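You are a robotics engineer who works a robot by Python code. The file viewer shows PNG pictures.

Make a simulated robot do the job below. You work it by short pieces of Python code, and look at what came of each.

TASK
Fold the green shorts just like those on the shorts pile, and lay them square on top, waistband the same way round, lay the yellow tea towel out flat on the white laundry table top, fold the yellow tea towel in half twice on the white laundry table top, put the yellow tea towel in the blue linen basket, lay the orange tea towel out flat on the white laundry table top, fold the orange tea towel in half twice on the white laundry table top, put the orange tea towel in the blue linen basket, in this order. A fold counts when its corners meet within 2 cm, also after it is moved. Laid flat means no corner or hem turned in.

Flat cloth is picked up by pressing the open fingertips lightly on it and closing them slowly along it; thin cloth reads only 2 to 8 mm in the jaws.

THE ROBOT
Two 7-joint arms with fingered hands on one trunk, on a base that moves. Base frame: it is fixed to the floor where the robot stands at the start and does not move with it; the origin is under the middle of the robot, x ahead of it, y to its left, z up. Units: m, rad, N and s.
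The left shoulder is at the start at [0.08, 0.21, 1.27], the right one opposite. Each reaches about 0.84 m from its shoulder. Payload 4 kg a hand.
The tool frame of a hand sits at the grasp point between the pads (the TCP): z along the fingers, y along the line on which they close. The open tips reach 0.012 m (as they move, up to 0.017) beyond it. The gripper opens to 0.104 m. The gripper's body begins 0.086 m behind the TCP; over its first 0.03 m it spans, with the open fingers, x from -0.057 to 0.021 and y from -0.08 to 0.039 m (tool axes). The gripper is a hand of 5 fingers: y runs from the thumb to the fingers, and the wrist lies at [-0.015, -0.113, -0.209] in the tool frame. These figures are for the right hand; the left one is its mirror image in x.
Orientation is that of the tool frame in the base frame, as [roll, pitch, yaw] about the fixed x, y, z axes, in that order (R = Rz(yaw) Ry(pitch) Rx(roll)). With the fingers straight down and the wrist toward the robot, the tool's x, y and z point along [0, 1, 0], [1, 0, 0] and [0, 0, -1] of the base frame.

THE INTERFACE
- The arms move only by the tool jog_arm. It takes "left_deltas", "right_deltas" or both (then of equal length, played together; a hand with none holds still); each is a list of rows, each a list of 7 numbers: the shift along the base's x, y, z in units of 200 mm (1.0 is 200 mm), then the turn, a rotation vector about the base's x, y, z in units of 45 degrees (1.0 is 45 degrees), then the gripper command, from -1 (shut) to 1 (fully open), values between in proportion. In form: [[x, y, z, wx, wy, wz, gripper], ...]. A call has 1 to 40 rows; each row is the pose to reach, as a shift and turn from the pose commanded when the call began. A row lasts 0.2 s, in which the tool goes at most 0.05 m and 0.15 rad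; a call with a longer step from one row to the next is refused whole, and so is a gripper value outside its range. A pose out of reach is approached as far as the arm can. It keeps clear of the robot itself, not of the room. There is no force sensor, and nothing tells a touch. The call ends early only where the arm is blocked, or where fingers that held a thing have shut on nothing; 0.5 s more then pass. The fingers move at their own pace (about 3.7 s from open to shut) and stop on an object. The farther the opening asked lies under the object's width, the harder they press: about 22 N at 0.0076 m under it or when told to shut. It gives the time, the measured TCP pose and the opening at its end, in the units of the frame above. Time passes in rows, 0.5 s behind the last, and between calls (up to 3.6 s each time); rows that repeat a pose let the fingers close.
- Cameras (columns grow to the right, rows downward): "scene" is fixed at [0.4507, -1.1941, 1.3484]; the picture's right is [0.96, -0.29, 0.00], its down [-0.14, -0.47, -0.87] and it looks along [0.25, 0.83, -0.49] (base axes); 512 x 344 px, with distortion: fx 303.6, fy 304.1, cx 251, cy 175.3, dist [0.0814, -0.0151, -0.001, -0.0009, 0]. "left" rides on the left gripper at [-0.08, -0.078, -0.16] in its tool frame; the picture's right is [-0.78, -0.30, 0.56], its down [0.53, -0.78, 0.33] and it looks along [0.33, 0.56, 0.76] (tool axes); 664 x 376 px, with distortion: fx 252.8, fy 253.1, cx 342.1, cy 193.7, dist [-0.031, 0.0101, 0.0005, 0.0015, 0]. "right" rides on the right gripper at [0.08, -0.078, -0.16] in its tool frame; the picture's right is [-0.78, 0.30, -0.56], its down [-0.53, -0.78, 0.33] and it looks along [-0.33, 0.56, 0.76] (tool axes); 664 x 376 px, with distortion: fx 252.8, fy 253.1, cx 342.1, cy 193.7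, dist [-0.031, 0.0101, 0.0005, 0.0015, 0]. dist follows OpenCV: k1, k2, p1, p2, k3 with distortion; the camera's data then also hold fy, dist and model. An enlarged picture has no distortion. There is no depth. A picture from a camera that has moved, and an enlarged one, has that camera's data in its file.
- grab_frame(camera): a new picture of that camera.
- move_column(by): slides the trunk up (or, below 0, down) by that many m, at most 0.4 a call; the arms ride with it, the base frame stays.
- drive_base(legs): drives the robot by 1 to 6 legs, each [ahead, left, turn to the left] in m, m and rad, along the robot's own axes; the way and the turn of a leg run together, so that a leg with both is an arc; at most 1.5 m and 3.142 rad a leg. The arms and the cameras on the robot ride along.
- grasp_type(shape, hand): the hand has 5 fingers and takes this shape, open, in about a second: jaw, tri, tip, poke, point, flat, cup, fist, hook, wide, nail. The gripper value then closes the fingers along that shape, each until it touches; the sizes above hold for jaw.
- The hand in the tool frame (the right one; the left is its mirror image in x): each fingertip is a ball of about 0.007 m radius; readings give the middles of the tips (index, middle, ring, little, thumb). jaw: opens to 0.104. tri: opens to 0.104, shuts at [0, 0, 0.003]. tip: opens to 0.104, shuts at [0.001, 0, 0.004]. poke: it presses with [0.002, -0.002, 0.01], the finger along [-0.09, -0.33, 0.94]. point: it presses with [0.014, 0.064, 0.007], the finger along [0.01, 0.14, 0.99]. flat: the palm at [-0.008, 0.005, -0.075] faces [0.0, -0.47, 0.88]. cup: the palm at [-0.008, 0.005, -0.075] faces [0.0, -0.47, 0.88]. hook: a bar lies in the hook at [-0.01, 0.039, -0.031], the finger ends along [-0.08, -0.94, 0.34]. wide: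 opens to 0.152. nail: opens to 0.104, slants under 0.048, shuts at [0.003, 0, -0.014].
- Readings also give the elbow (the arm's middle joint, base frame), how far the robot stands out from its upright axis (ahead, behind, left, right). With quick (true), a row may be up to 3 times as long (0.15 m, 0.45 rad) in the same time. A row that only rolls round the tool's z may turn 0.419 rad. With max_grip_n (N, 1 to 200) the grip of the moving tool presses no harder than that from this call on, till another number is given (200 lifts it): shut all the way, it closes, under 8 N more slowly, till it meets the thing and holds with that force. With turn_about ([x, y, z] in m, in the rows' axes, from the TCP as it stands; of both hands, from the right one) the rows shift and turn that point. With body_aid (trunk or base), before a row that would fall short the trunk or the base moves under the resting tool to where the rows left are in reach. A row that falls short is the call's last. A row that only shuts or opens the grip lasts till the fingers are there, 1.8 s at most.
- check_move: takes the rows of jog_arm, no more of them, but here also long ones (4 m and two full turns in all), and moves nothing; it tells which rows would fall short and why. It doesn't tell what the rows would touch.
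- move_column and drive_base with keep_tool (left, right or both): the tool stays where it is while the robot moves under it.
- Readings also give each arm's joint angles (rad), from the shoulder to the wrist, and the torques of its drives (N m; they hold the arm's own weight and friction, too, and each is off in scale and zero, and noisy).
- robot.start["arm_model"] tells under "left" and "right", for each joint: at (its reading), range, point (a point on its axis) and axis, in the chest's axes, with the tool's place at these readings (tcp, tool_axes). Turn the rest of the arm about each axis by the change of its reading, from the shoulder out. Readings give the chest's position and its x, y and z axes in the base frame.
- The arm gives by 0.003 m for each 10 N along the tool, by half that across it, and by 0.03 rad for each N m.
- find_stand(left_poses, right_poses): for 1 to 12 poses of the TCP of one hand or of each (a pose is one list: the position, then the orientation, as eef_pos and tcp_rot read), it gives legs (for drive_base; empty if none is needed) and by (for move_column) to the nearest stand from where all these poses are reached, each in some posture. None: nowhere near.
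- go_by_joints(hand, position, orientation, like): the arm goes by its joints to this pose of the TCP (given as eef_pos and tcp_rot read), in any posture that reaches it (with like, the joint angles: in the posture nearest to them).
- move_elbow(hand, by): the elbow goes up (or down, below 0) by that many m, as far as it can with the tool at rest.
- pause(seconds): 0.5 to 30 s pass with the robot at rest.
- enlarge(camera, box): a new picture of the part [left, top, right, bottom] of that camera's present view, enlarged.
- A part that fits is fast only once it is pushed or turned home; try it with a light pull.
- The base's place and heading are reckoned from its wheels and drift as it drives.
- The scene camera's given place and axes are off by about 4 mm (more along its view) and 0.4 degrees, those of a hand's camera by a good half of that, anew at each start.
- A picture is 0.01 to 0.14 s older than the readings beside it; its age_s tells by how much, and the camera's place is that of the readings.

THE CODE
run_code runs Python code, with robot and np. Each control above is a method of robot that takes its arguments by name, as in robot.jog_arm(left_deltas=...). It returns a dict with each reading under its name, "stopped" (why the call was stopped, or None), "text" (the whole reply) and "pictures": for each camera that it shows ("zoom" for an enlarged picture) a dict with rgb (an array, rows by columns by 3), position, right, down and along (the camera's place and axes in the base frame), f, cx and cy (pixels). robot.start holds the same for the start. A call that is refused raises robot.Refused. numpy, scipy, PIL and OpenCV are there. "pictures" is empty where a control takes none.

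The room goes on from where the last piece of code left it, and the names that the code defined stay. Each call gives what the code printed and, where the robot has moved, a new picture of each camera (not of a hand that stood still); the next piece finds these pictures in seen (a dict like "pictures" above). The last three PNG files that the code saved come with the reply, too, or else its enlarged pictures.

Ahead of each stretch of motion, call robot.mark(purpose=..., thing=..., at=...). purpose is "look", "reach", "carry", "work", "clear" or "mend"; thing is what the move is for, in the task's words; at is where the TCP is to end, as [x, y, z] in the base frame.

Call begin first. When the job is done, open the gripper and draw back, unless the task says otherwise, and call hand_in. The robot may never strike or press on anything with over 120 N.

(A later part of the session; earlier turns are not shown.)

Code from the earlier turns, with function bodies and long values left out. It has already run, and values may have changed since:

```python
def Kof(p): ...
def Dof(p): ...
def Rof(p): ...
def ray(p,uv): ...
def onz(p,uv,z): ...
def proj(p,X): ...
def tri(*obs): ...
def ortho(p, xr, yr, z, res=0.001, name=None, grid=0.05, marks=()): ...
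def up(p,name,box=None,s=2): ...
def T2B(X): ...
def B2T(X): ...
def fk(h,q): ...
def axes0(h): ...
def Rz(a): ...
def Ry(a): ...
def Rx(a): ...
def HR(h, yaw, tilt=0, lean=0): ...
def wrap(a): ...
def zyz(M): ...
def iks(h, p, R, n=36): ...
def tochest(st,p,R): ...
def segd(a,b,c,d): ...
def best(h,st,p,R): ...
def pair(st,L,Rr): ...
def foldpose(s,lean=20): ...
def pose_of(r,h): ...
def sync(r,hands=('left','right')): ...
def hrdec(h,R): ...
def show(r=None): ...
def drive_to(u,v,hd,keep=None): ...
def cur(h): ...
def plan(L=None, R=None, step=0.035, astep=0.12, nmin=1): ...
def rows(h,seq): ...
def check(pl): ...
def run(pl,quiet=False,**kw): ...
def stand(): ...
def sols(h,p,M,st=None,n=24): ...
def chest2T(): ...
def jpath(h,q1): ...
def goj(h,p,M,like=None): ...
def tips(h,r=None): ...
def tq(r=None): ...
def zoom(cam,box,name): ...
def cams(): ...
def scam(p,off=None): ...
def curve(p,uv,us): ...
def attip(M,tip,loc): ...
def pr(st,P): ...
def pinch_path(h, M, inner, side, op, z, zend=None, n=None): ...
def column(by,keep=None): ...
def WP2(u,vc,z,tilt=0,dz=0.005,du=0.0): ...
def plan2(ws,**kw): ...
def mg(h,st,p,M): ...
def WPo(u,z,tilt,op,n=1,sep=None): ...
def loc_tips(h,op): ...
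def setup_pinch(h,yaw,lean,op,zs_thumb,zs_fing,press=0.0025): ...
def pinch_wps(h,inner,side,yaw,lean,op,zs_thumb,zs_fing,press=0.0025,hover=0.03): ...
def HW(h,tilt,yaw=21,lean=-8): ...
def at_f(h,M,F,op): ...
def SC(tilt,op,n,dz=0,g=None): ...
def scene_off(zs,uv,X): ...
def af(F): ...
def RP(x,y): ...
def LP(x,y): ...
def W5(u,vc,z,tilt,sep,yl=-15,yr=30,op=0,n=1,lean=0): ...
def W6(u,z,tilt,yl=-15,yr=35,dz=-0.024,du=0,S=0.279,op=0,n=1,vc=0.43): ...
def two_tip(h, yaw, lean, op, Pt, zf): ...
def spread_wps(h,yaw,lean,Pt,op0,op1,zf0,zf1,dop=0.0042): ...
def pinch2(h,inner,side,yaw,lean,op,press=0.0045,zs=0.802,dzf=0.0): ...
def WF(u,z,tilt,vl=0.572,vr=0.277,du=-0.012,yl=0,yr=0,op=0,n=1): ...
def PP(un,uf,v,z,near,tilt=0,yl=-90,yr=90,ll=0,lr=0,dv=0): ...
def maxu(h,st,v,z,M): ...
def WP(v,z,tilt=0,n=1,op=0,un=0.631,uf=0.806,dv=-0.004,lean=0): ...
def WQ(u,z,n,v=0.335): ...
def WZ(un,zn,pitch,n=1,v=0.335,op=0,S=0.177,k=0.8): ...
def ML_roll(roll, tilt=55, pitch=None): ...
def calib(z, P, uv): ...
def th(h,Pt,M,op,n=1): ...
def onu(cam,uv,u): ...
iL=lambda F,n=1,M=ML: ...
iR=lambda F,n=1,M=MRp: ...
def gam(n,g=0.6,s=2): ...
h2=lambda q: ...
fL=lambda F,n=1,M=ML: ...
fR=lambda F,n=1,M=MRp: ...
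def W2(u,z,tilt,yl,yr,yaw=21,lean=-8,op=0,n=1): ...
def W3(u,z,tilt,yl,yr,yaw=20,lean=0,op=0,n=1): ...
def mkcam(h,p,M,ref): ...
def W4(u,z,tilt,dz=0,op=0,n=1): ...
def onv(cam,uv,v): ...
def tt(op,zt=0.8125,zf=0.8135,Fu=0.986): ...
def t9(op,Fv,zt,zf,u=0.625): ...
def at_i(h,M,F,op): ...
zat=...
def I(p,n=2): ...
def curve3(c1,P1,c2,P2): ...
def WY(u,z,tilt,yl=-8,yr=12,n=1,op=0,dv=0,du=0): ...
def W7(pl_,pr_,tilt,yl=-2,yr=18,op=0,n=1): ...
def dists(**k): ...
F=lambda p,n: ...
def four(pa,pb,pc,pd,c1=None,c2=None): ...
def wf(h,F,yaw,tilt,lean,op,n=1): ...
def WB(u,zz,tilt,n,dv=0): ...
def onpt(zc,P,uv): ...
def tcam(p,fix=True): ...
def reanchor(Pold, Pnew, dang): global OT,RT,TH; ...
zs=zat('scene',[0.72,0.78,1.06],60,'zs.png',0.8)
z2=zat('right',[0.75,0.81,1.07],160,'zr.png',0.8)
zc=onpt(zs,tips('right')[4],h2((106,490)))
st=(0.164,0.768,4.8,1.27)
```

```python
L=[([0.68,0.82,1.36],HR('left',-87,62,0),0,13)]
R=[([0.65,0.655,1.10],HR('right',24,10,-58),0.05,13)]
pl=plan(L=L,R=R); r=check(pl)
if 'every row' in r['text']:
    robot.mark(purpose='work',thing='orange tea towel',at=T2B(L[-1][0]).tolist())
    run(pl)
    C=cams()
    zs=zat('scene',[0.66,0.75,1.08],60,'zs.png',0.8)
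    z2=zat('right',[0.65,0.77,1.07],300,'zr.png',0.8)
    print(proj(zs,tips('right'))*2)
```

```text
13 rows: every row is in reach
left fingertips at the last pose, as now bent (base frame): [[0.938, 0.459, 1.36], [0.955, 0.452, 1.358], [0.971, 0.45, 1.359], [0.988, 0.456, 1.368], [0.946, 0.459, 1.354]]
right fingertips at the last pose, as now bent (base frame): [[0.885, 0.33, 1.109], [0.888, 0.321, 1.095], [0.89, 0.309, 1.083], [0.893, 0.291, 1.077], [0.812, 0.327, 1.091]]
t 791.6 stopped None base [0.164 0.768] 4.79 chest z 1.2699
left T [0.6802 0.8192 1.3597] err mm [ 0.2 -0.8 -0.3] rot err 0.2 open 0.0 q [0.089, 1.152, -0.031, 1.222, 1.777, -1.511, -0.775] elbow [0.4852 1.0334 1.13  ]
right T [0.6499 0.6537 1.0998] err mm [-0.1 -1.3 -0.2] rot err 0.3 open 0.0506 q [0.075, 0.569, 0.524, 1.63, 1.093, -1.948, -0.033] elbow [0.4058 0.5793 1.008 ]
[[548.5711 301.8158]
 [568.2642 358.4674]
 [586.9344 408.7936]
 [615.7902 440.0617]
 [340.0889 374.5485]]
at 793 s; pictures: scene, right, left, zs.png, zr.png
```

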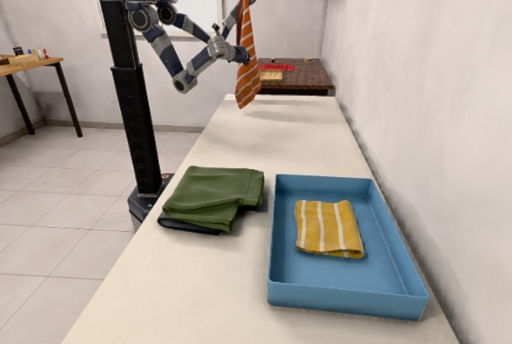

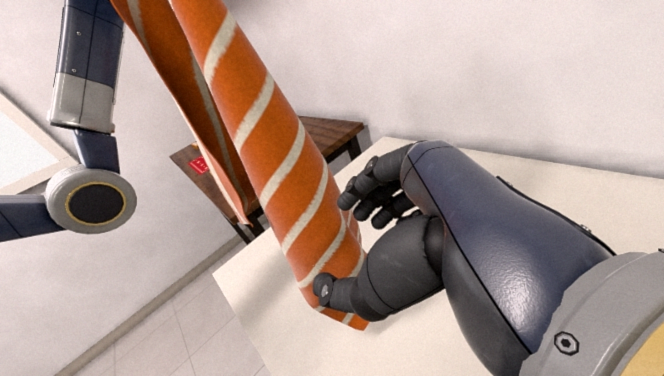

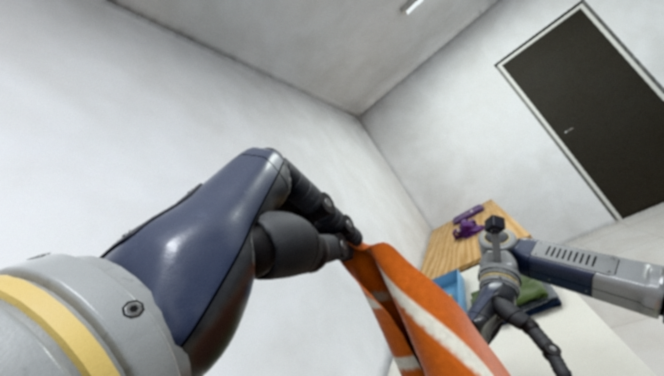

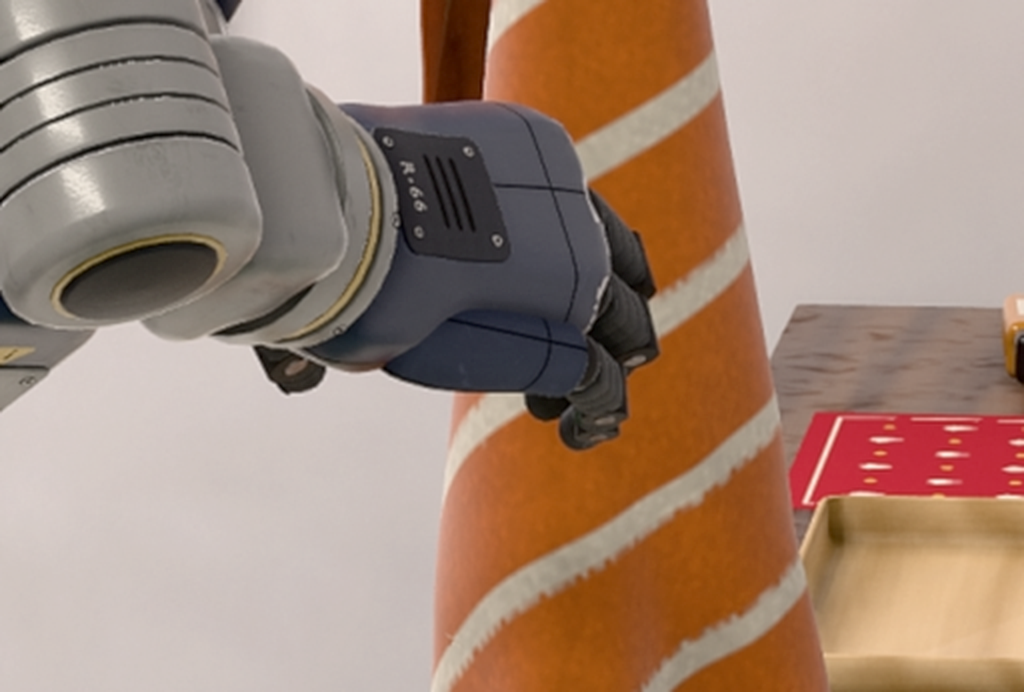

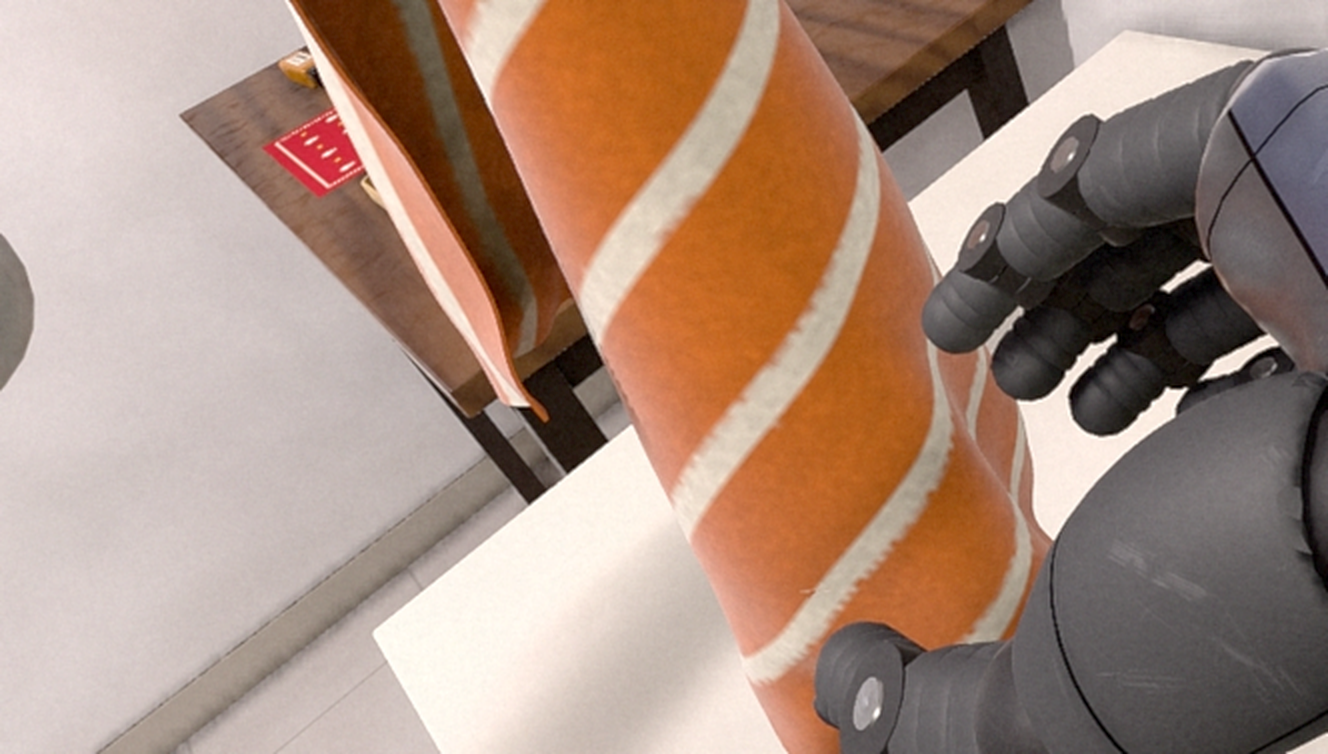

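```python
print(z2['position'])
for q in ((545,418),(510,403),(520,352),(575,298)):
    print(q,[onz(z2,h2(q),zz).round(4) for zz in (1.069,1.06,1.05)])
Cc=C['right']
zc=scam(zs,np.array([0.0125,0.0017,-0.0019]))
print('scene silhouettes',[onv(zc,h2(q),0.76).round(4) for q in ((485,95),(452,400),(435,560),(750,250),(780,420),(425,50),(445,50))])
print('right silhouettes',[[onz(z2,h2(q),zz).round(3) for zz in (1.10,1.07,1.04)] for q in ((600,340),(690,530),(870,130),(930,260))])
print('stripe',tri((zc,h2((452,470))),(z2,h2((690,520)))),tri((zc,h2((437,680))),(z2,h2((755,670)))),tri((zc,h2((775,420))),(z2,h2((870,140)))))
z=zat('left',[0.64,0.77,1.1],250,'zl.png',0.8)
```

```text
[0.5931 0.528  1.2375]
(545, 418) [array([0.6211, 0.796 , 1.069 ]), array([0.6226, 0.8103, 1.06  ]), array([0.6242, 0.8262, 1.05  ])]
(510, 403) [array([0.6179, 0.8134, 1.069 ]), array([0.6192, 0.8286, 1.06  ]), array([0.6207, 0.8456, 1.05  ])]
(520, 352) [array([0.6305, 0.8334, 1.069 ]), array([0.6325, 0.8498, 1.06  ]), array([0.6347, 0.8679, 1.05  ])]
(575, 298) [array([0.6539, 0.8403, 1.069 ]), array([0.6572, 0.857 , 1.06  ]), array([0.6608, 0.8756, 1.05  ])]
scene silhouettes [array([0.6596, 0.76  , 1.1527]), array([0.6478, 0.76  , 1.0648]), array([0.6414, 0.76  , 1.0167]), array([0.7402, 0.76  , 1.1099]), array([0.7499, 0.76  , 1.0606]), array([0.6416, 0.76  , 1.1651]), array([0.6477, 0.76  , 1.1651])]
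right silhouettes [[array([0.637, 0.759, 1.1  ]), array([0.647, 0.809, 1.07 ]), array([0.657, 0.86 , 1.04 ])], [array([0.618, 0.686, 1.1  ]), array([0.623, 0.721, 1.07 ]), array([0.629, 0.755, 1.04 ])], [array([0.729, 0.761, 1.1  ]), array([0.759, 0.812, 1.07 ]), array([0.788, 0.863, 1.04 ])], [array([0.695, 0.701, 1.1  ]), array([0.718, 0.739, 1.07 ]), array([0.74 , 0.776, 1.04 ])]]
stripe (array([0.639 , 0.7645, 1.0395]), [0.0083, 0.0083]) (array([0.6313, 0.7665, 0.9753]), [0.0093, 0.0093]) (array([0.7499, 0.8071, 1.0609]), [0.0097, 0.0097])
at 794 s; pictures: zl.png
```

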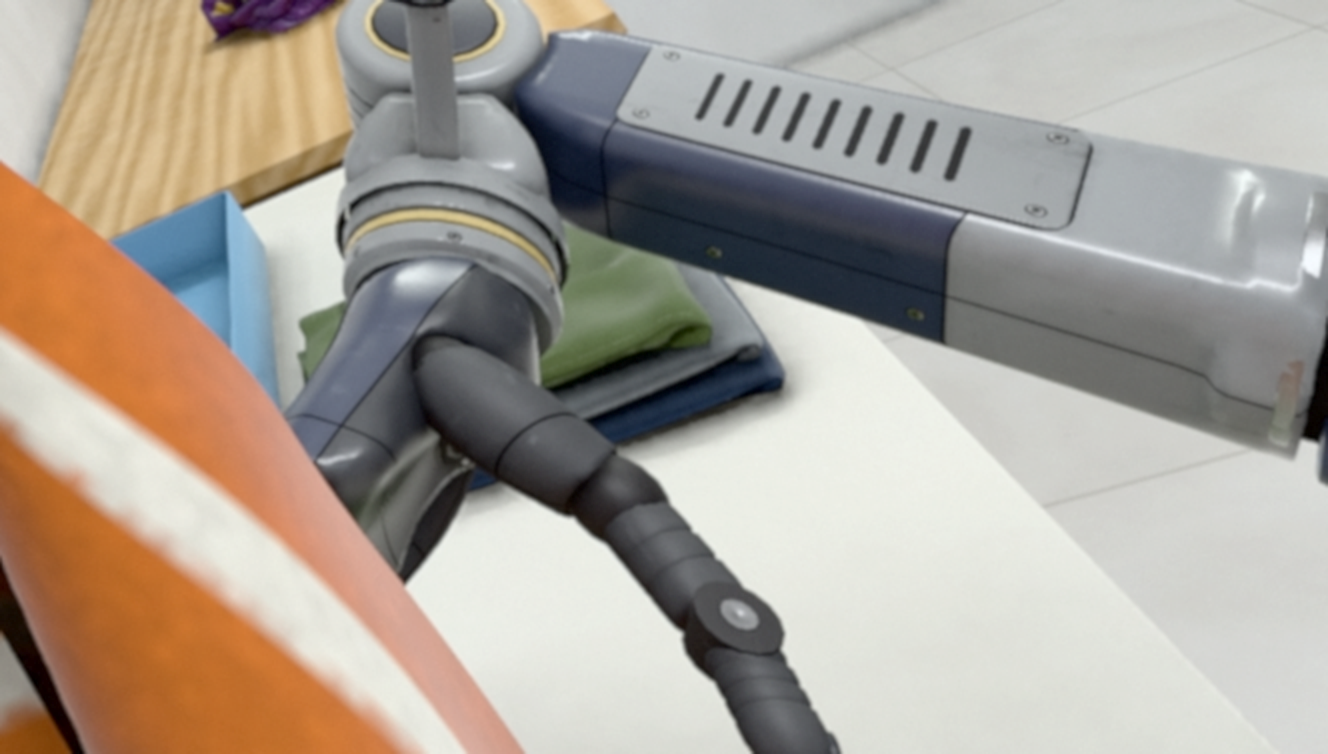

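```python
for y,t,l in ((0,0,-85),(-10,0,-85),(0,10,-85),(-10,10,-80),(-15,0,-75),(-20,0,-85)):
    M=HR('right',y,t,l); Pg=np.array([0.618,0.814,1.088])
    R=[(Pg-0.09*M[:,2]-[0.005,0,0],M,0.034,4),(Pg,M,0.034,5)]
    r=robot.check_move(right_deltas=rows('right',plan(R=R)['right']))
    print(y,t,l,M[:,2].round(2),M[:,1].round(2),mg('right',st,Pg,M),r['text'].split('\n')[0][:200])
print(robot.start['arm_model']['right'])
```

```text
0 0 -85 [ 0.    1.   -0.09] [1. 0. 0.] 0.18 every row is in reach
-10 0 -85 [ 0.17  0.98 -0.09] [ 0.98 -0.17  0.  ] 0.04 every row is in reach
0 10 -85 [ 0.02  1.   -0.09] [0.98 0.   0.17] 0.15 every row is in reach
-10 10 -80 [ 0.2   0.96 -0.17] [ 0.97 -0.17  0.17] 0.03 every row is in reach
-15 0 -75 [ 0.25  0.93 -0.26] [ 0.97 -0.26  0.  ] 0.13 every row is in reach
-20 0 -85 [ 0.34  0.94 -0.09] [ 0.94 -0.34  0.  ] None every row is in reach
{'at': [1.35996, 0.67649, -1.35664, 2.42548, 0.55624, -1.78128, 0.52569], 'range': [[-1.8675, 1.8675], [-1.15192, 2.16421], [-2.56563, 2.56563], [0.03491, 2.56563], [-2.86234, 2.86234], [-2.00713, 2.00713], [-3.00197, 3.00197]], 'point': [[0.0775, -0.2086, 0.0705], [0.0776, -0.2087, 0.0005], [0.0895, -0.2639, -0.0696], [0.0976, -0.3935, -0.2359], [0.1337, -0.339, -0.1628], [0.2459, -0.2389, -0.0249], [0.2881, -0.2391, -0.0807]], 'axis': [[0.0019, -0.001, -1.0], [-0.9779, -0.2092, -0.0016], [0.1325, -0.6131, -0.7788], [-0.0496, -0.7889, 0.6125], [0.55, 0.4904, 0.6761], [0.3981, -0.8655, 0.3039], [0.603, -0.0027, -0.7977]], 'slides': [False, False, False, False, False, False, False], 'tcp': [0.3597, -0.2245, -0.234], 'tool_axes': [[0.0025, 1.0, -0.0015], [1.0, -0.0025, 0.0015], [0.0015, -0.0015, -1.0]]}
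at 794 s; pictures: scene
```

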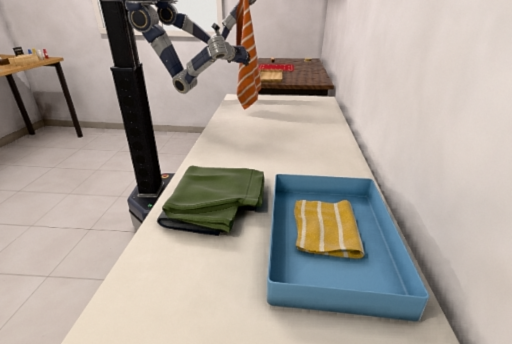

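```python
MG=HR('right',-8,5,-80); Pg=np.array([0.609,0.812,1.088])
R=[(Pg-0.075*MG[:,2],MG,0.032,7)]
robot.mark(purpose='reach',thing='orange tea towel',at=T2B(Pg).tolist())
run(plan(R=R))
C=cams()
zs=zat('scene',[0.63,0.76,1.08],60,'zs.png',0.8)
z2b=zat('right',[0.62,0.79,1.08],260,'zr.png',0.8)
print(tips('right').round(4))
```

```text
t 795.8 stopped None base [0.164 0.768] 4.79 chest z 1.2691
left T [0.6797 0.8201 1.3595] err mm [-0.3  0.1 -0.5] rot err 0.3 open 0.0 q [0.089, 1.154, -0.031, 1.218, 1.775, -1.51, -0.775] elbow [0.4861 1.0338 1.129 ]
right T [0.5978 0.7381 1.1009] err mm [ 0.2 -0.9 -0.1] rot err 0.1 open 0.0315 q [-0.251, -0.199, 0.389, 2.154, 1.19, -0.906, 0.417] elbow [0.1837 0.5504 0.979 ]
[[0.6209 0.7396 1.1091]
 [0.6231 0.7363 1.0921]
 [0.6237 0.7293 1.0766]
 [0.6236 0.715  1.0629]
 [0.5773 0.7443 1.099 ]]
at 797 s; pictures: scene, right, zs.png, zr.png
```

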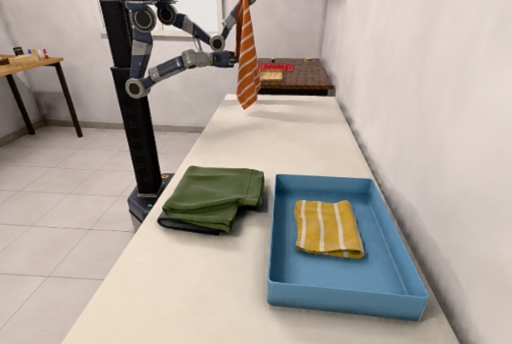

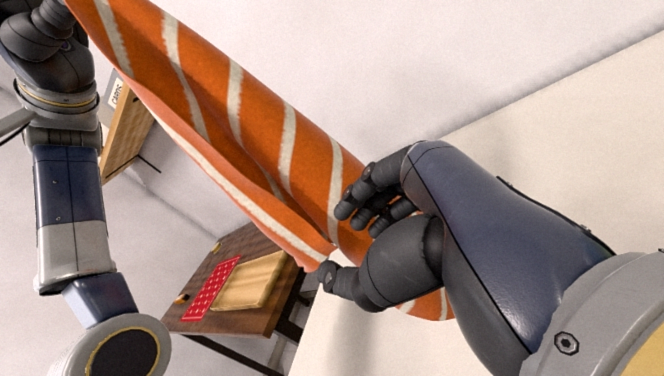

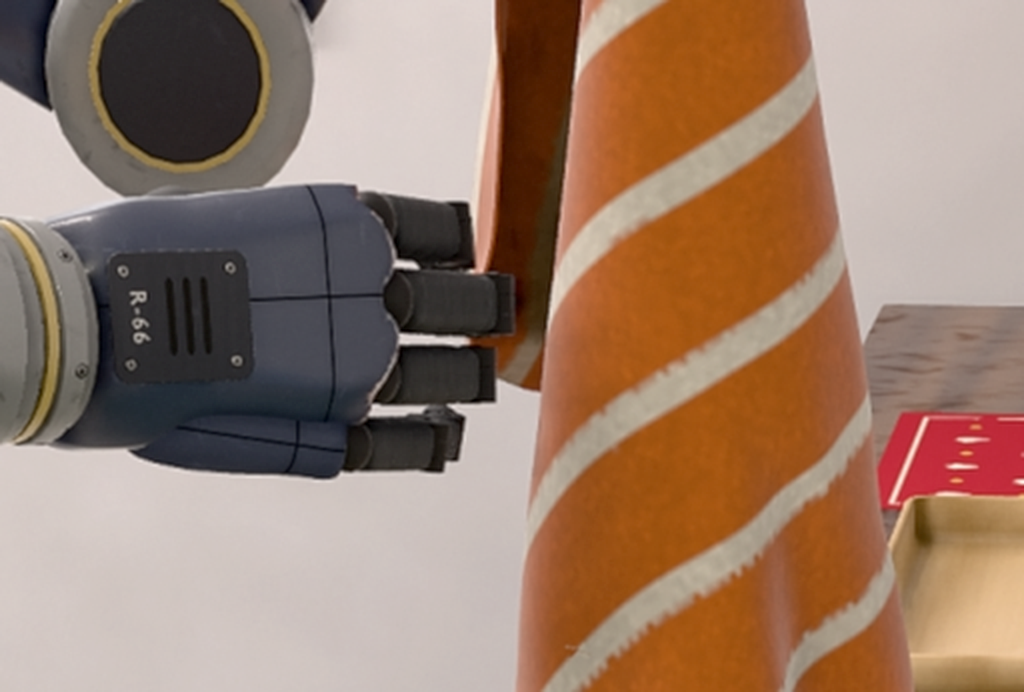

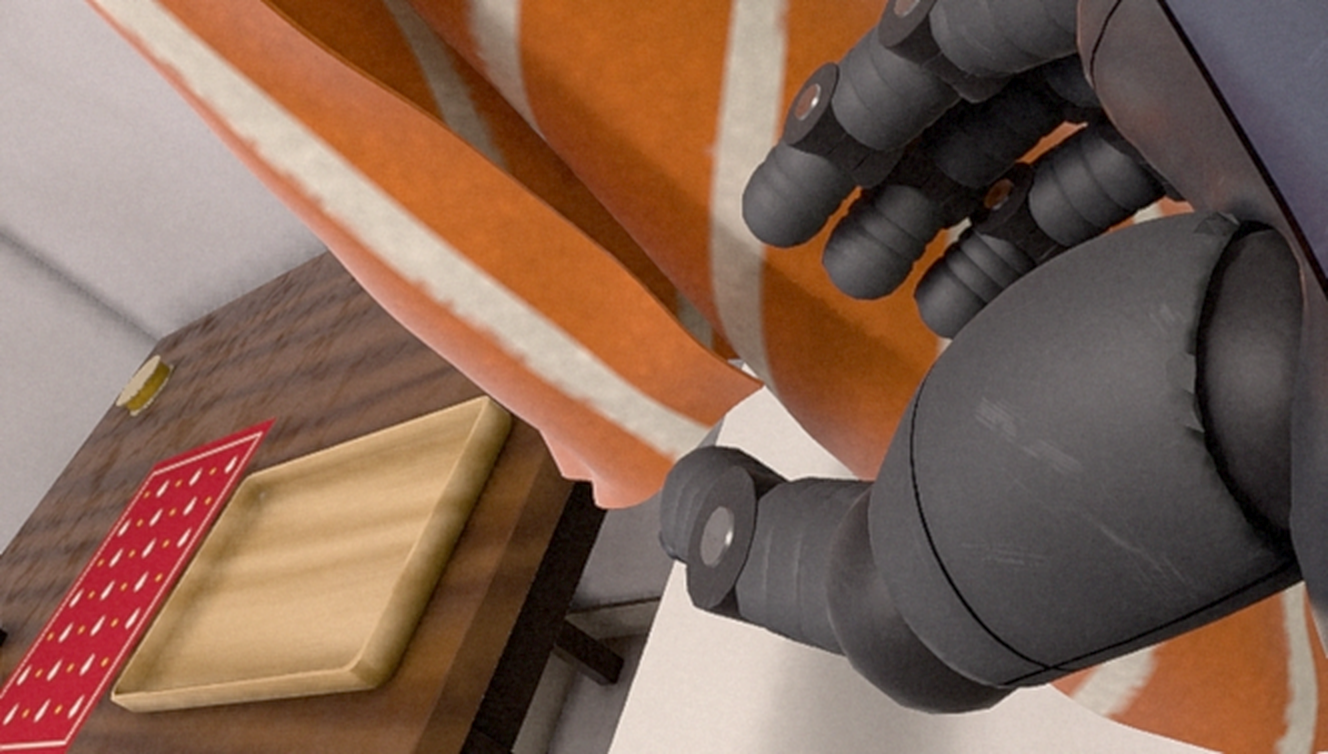

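```python
K,e=tri((z2,h2((545,418))),(z2b,h2((765,385)))); print(K,e)
print(onz(z2b,h2((765,385)),1.069), [onv(z2b,h2(q),K[1]).round(4) for q in ((690,330),(600,245),(440,120))])
print(proj(zs,tips('right'))*2, proj(zs,K)*2)
zc=scam(zs,np.array([0.0125,0.0017,-0.0019])); print([onv(zc,h2(q),K[1]).round(4) for q in ((497,250),(500,150),(549,320),(560,200))])
```

```text
[0.6179 0.7725 1.078 ] [0.005, 0.005]
[0.6216 0.776  1.069 ] [array([0.6171, 0.7725, 1.092 ]), array([0.6183, 0.7725, 1.1159]), array([0.6161, 0.7725, 1.1516])]
[[479.9215 263.534 ]
 [487.0778 324.5244]
 [486.8934 381.8812]
 [480.7426 437.4166]
 [342.0076 294.0792]] [[488.361  353.4446]]
[array([0.6341, 0.7725, 1.1066]), array([0.6357, 0.7725, 1.1354]), array([0.6499, 0.7725, 1.0864]), array([0.6539, 0.7725, 1.1213])]
at 797 s; pictures: none, as the robot has not moved
```

```python
C=cams()
zs=zat('scene',[0.63,0.76,1.08],60,'zs.png',0.8)
z2c=zat('right',[0.62,0.79,1.08],260,'zr.png',0.8)
print(z2c['position'],[onv(z2c,h2((765,385)),v).round(4) for v in (0.77,0.78,0.79,0.80)])
```

```text
[0.4914 0.6087 1.2011] [array([0.6177, 0.77  , 1.0726]), array([0.6255, 0.78  , 1.0646]), array([0.6334, 0.79  , 1.0567]), array([0.6412, 0.8   , 1.0487])]
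at 797 s; pictures: zs.png, zr.png
```

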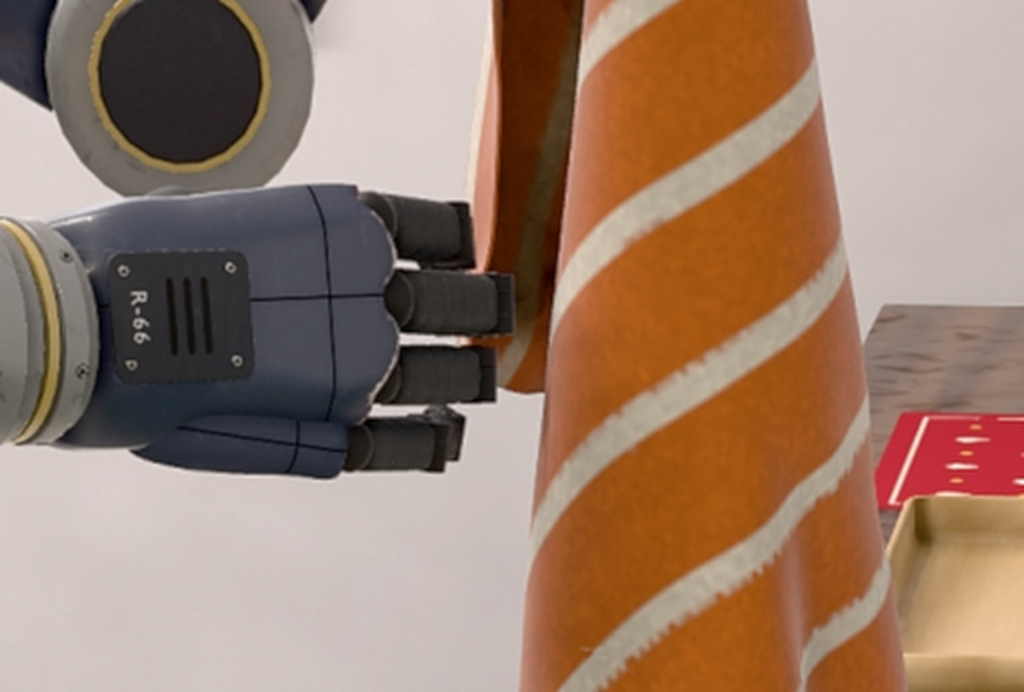

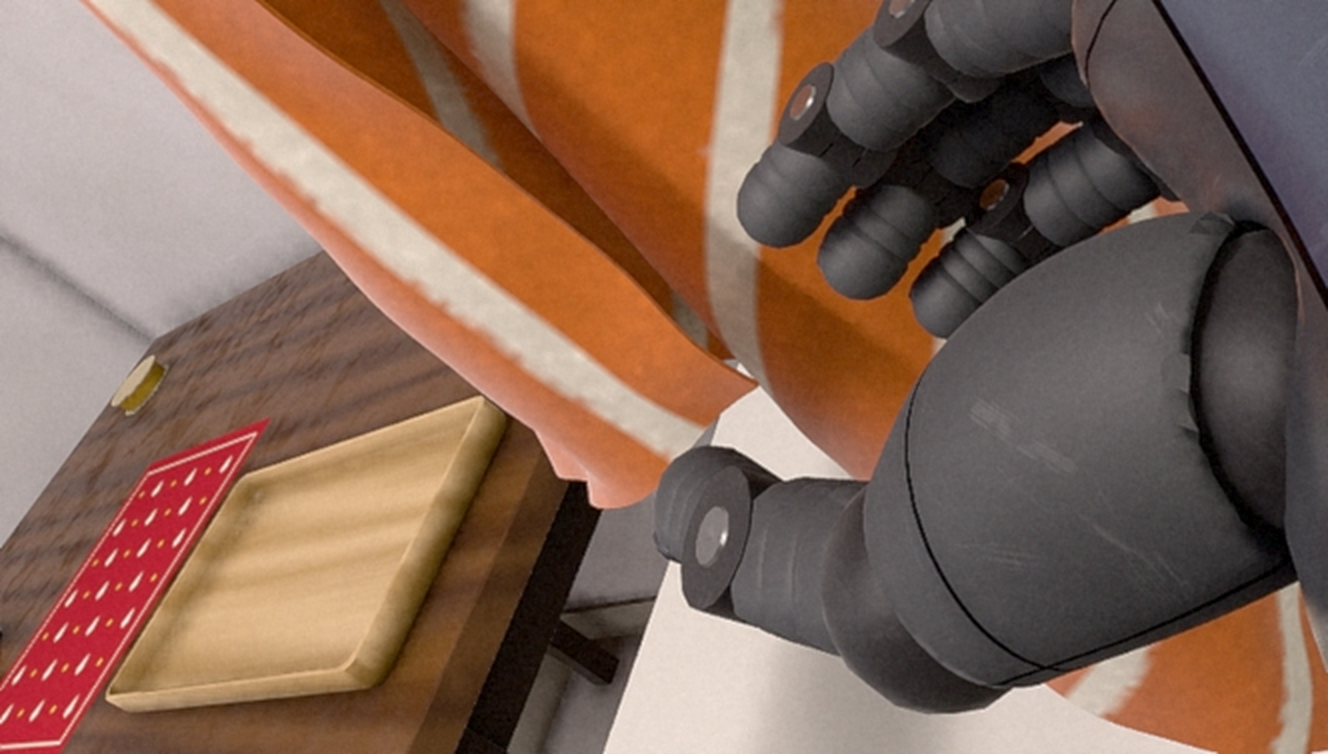

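```python
R=[([0.621,0.756,1.090],MG,0.034,3),([0.625,0.80,1.086],MG,0.034,4)]
run(plan(R=R))
C=cams()
zs=zat('scene',[0.63,0.76,1.08],60,'zs.png',0.8)
z2c=zat('right',[0.625,0.80,1.085],260,'zr.png',0.8)
```

```text
t 798.9 stopped None base [0.164 0.768] 4.79 chest z 1.2691
left T [0.68   0.8203 1.3594] err mm [ 0.   0.3 -0.6] rot err 0.3 open 0.0 q [0.089, 1.154, -0.031, 1.22, 1.775, -1.51, -0.773] elbow [0.4861 1.0338 1.129 ]
right T [0.6251 0.7998 1.086 ] err mm [ 0.1 -0.2  0. ] rot err 0.1 open 0.0334 q [-0.354, -0.099, 0.239, 2.033, 0.976, -0.71, 0.525] elbow [0.2129 0.5516 0.973 ]
at 800 s; pictures: scene, right, zs.png, zr.png
```

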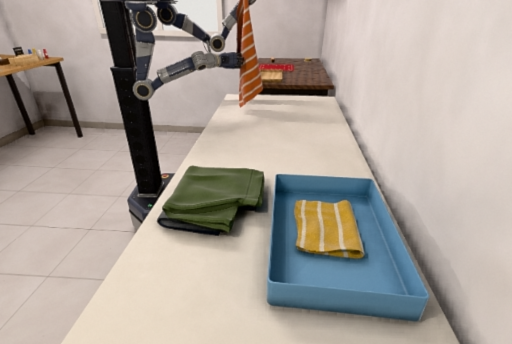

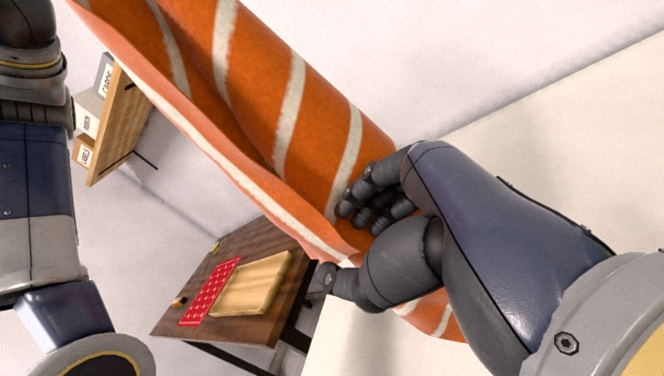

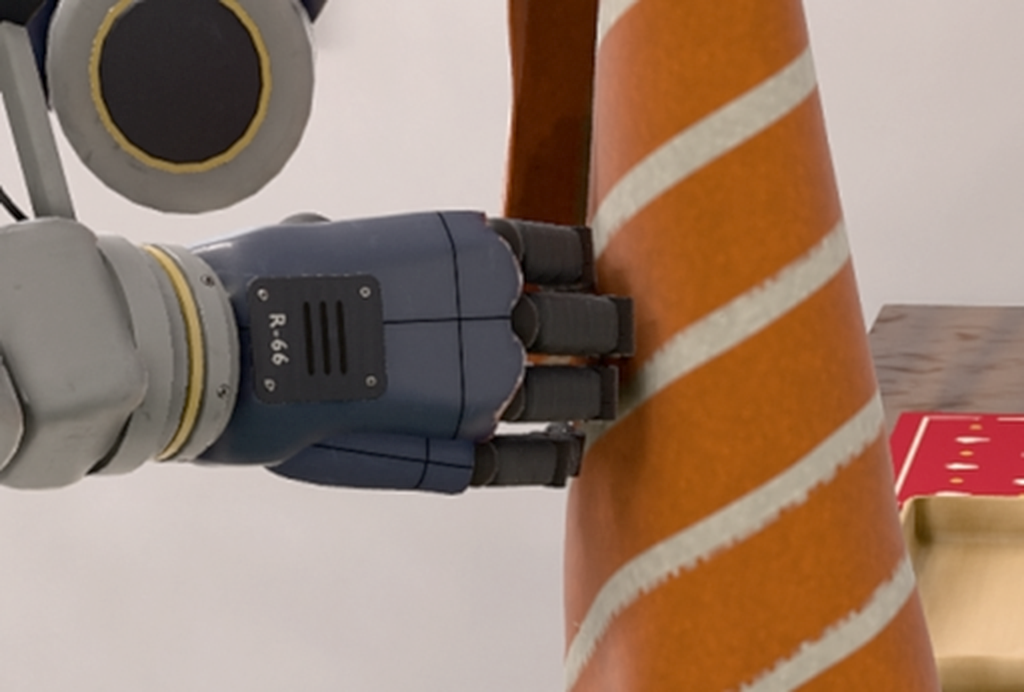

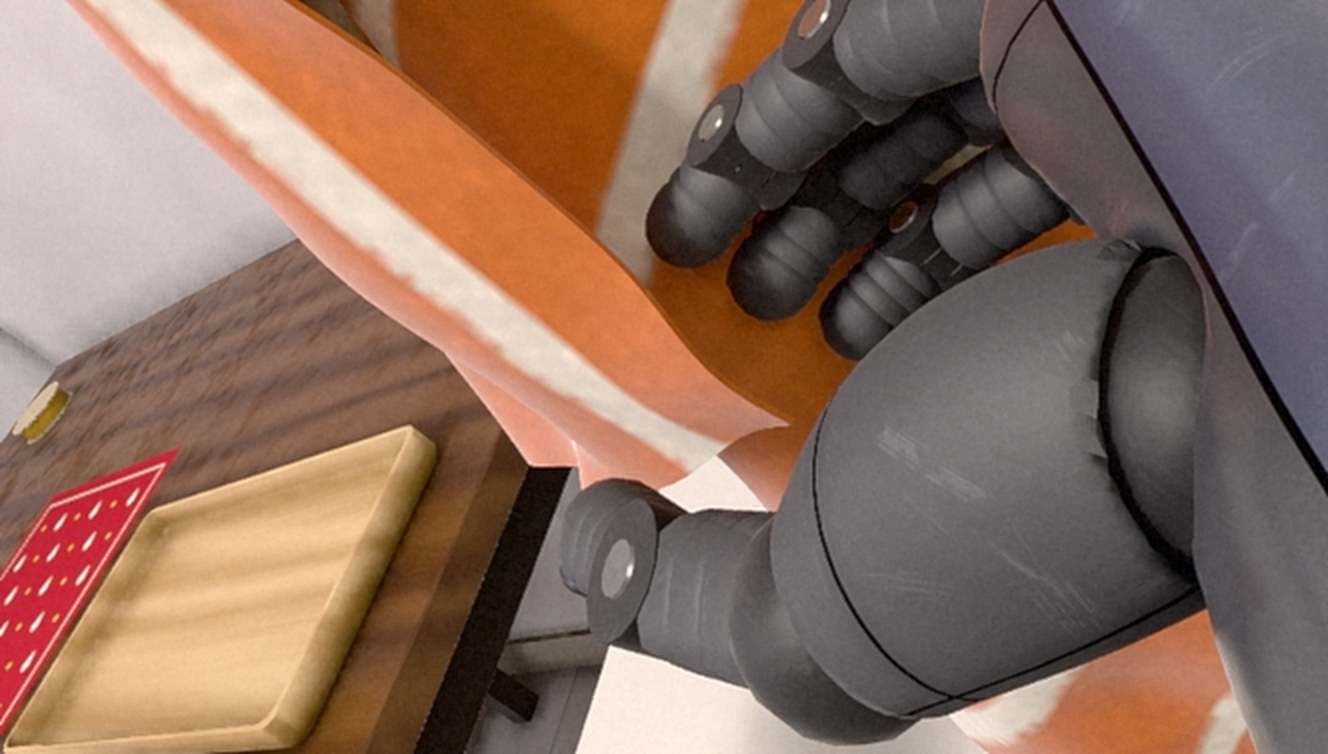

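```python
for zz in (1.064,1.068,1.072): print(onz(z2c,h2((790,425)),zz).round(4),onz(z2c,h2((730,445)),zz-0.003).round(4))
print(tips('right').round(4))
zc=scam(zs,np.array([0.0125,0.0017,-0.0019])); print([onv(zc,h2(q),0.8).round(4) for q in ((507,200),(512,100))])
print([onu(z2c,h2(q),0.636).round(4) for q in ((660,310),(540,190),(400,65))])
```

```text
[0.6288 0.7938 1.064 ] [0.6305 0.8094 1.061 ]
[0.6252 0.7897 1.068 ] [0.6269 0.805  1.065 ]
[0.6216 0.7857 1.072 ] [0.6233 0.8005 1.069 ]
[[0.6483 0.8011 1.093 ]
 [0.6505 0.7981 1.0772]
 [0.6523 0.7909 1.0615]
 [0.6517 0.7761 1.0479]
 [0.6007 0.8067 1.083 ]]
[array([0.6335, 0.8   , 1.1175]), array([0.6357, 0.8   , 1.1465])]
[array([0.636 , 0.8027, 1.0887]), array([0.636 , 0.8011, 1.1177]), array([0.636 , 0.8018, 1.1453])]
at 800 s; pictures: none, as the robot has not moved
```

```python
R=[([0.624,0.820,1.084],MG,0.019,4)]
run(plan(R=R))
C=cams()
z2c=zat('right',[0.625,0.82,1.085],260,'zr.png',0.8)
zs=zat('scene',[0.63,0.76,1.08],60,'zs.png',0.8)
```

```text
t 802.6 stopped None base [0.164 0.768] 4.79 chest z 1.2691
left T [0.6799 0.8203 1.3595] err mm [-0.1  0.3 -0.5] rot err 0.3 open 0.0 q [0.089, 1.154, -0.031, 1.222, 1.775, -1.51, -0.773] elbow [0.4861 1.0338 1.129 ]
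right T [0.6242 0.8194 1.0843] err mm [ 0.2 -0.6  0.3] rot err 0.1 open 0.0228 q [-0.386, -0.089, 0.19, 2.019, 0.888, -0.651, 0.592] elbow [0.2164 0.551  0.972 ]
at 805 s; pictures: scene, right, zr.png, zs.png
```

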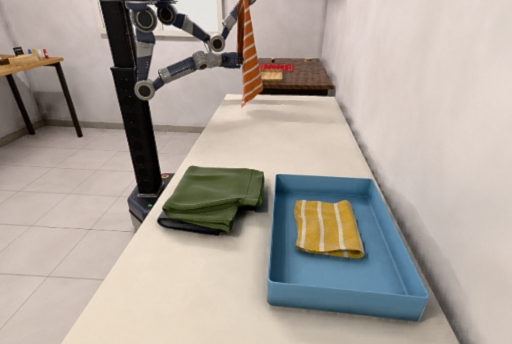

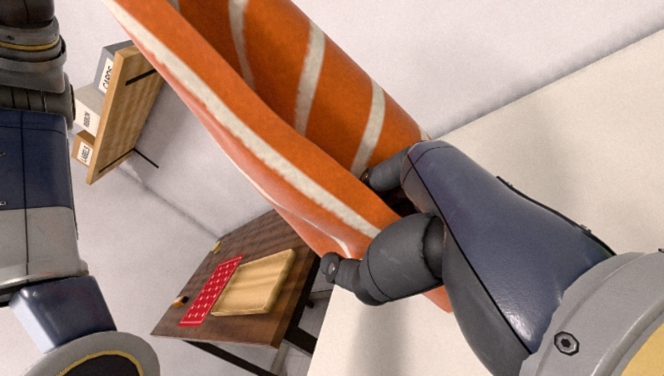

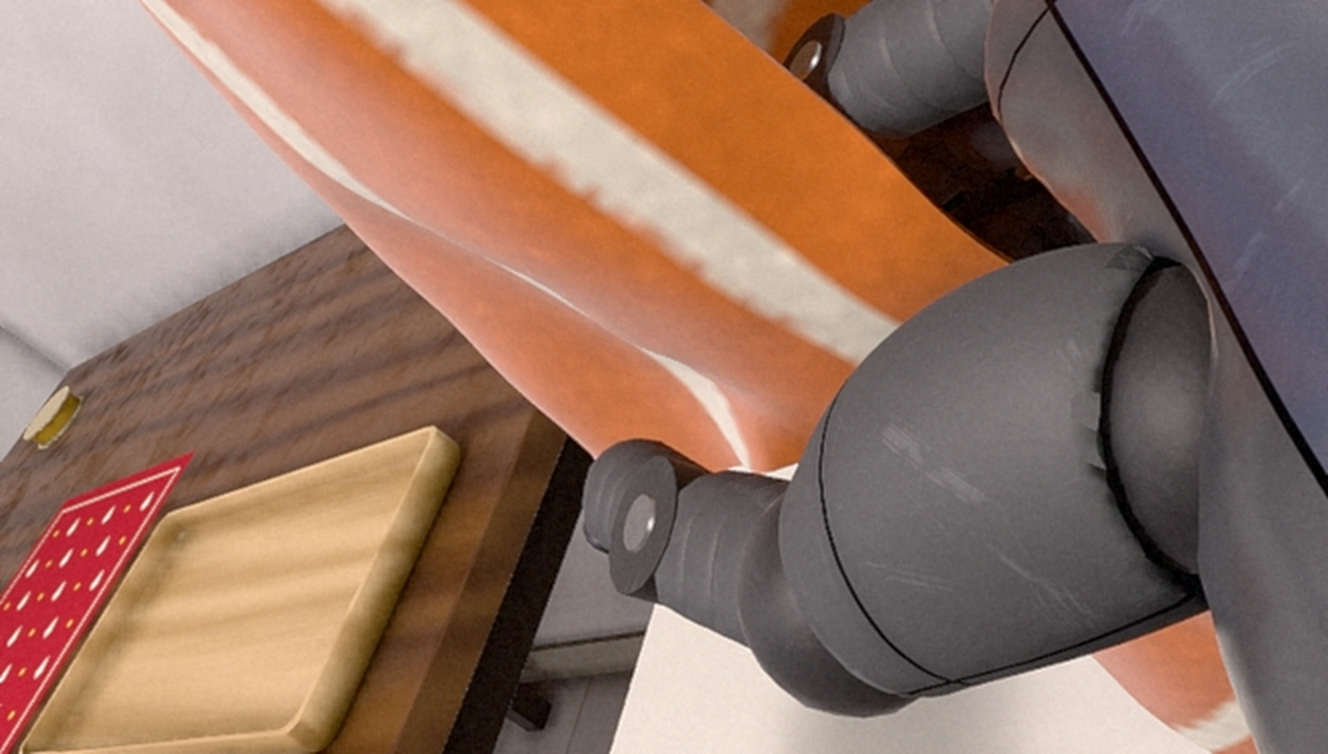

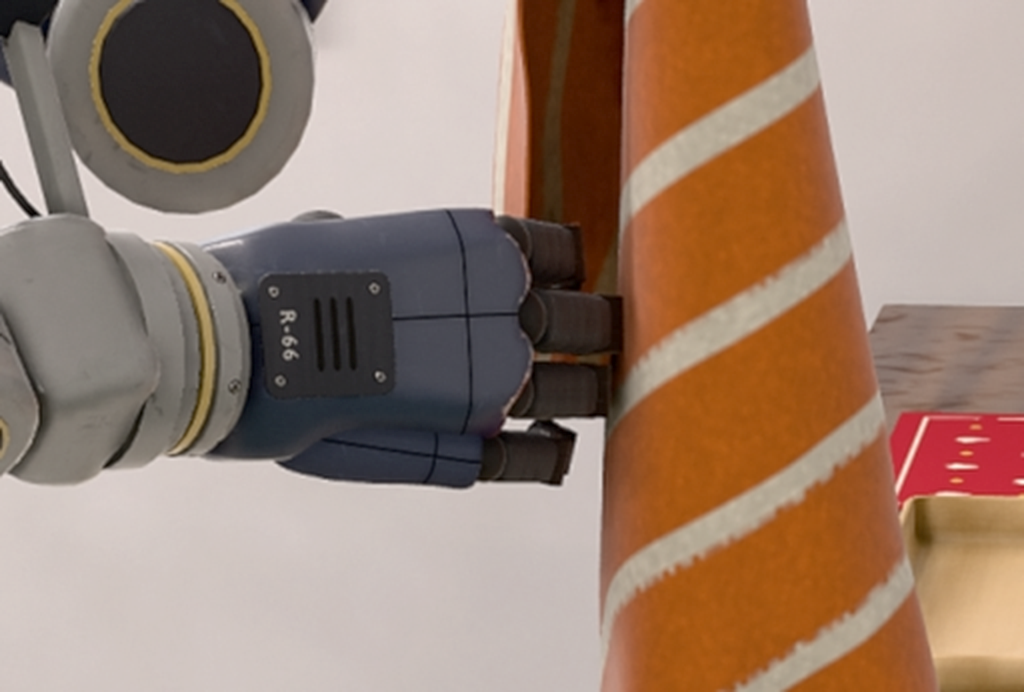

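```python
for u in (0.630,0.636,0.642): print(u,[onu(z2c,h2(q),u).round(4) for q in ((710,5),(880,155),(1005,260))])
print([onz(z2c,h2(q),1.06).round(4) for q in ((748,470),(798,465))])
print(tips('right').round(4))
zc=scam(zs,np.array([0.0125,0.0017,-0.0019])); print([onv(zc,h2(q),0.78).round(4) for q in ((528,200),(497,200))])
```

```text
0.63 [array([0.63  , 0.7718, 1.1329]), array([0.63  , 0.768 , 1.1044]), array([0.63  , 0.7643, 1.0818])]
0.636 [array([0.636 , 0.7761, 1.1302]), array([0.636 , 0.7721, 1.1001]), array([0.636 , 0.7683, 1.0763])]
0.642 [array([0.642 , 0.7805, 1.1274]), array([0.642 , 0.7763, 1.0959]), array([0.642 , 0.7722, 1.0709])]
[array([0.6251, 0.8245, 1.06  ]), array([0.6238, 0.8138, 1.06  ])]
[[0.6412 0.8209 1.0911]
 [0.6415 0.818  1.0748]
 [0.6401 0.8122 1.0591]
 [0.6413 0.797  1.0452]
 [0.6106 0.8233 1.0829]]
[array([0.643 , 0.78  , 1.1202]), array([0.6333, 0.78  , 1.1201])]
at 805 s; pictures: none, as the robot has not moved
```

```python
R=[([0.621,0.797,1.085],MG,0.0135,3)]
run(plan(R=R))
C=cams()
z2c=zat('right',[0.625,0.80,1.085],260,'zr.png',0.8)
zs=zat('scene',[0.63,0.76,1.08],60,'zs.png',0.8)
```

```text
t 805.9 stopped None base [0.164 0.768] 4.79 chest z 1.2691
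left T [0.68   0.8202 1.3594] err mm [-0.   0.2 -0.6] rot err 0.3 open 0.0 q [0.089, 1.154, -0.031, 1.22, 1.775, -1.51, -0.773] elbow [0.4861 1.0338 1.129 ]
right T [0.6217 0.7963 1.085 ] err mm [ 0.7 -0.7  0. ] rot err 0.1 open 0.014 q [-0.346, -0.117, 0.241, 2.042, 0.991, -0.712, 0.513] elbow [0.2079 0.5504 0.974 ]
at 808 s; pictures: scene, right, zr.png, zs.png
```

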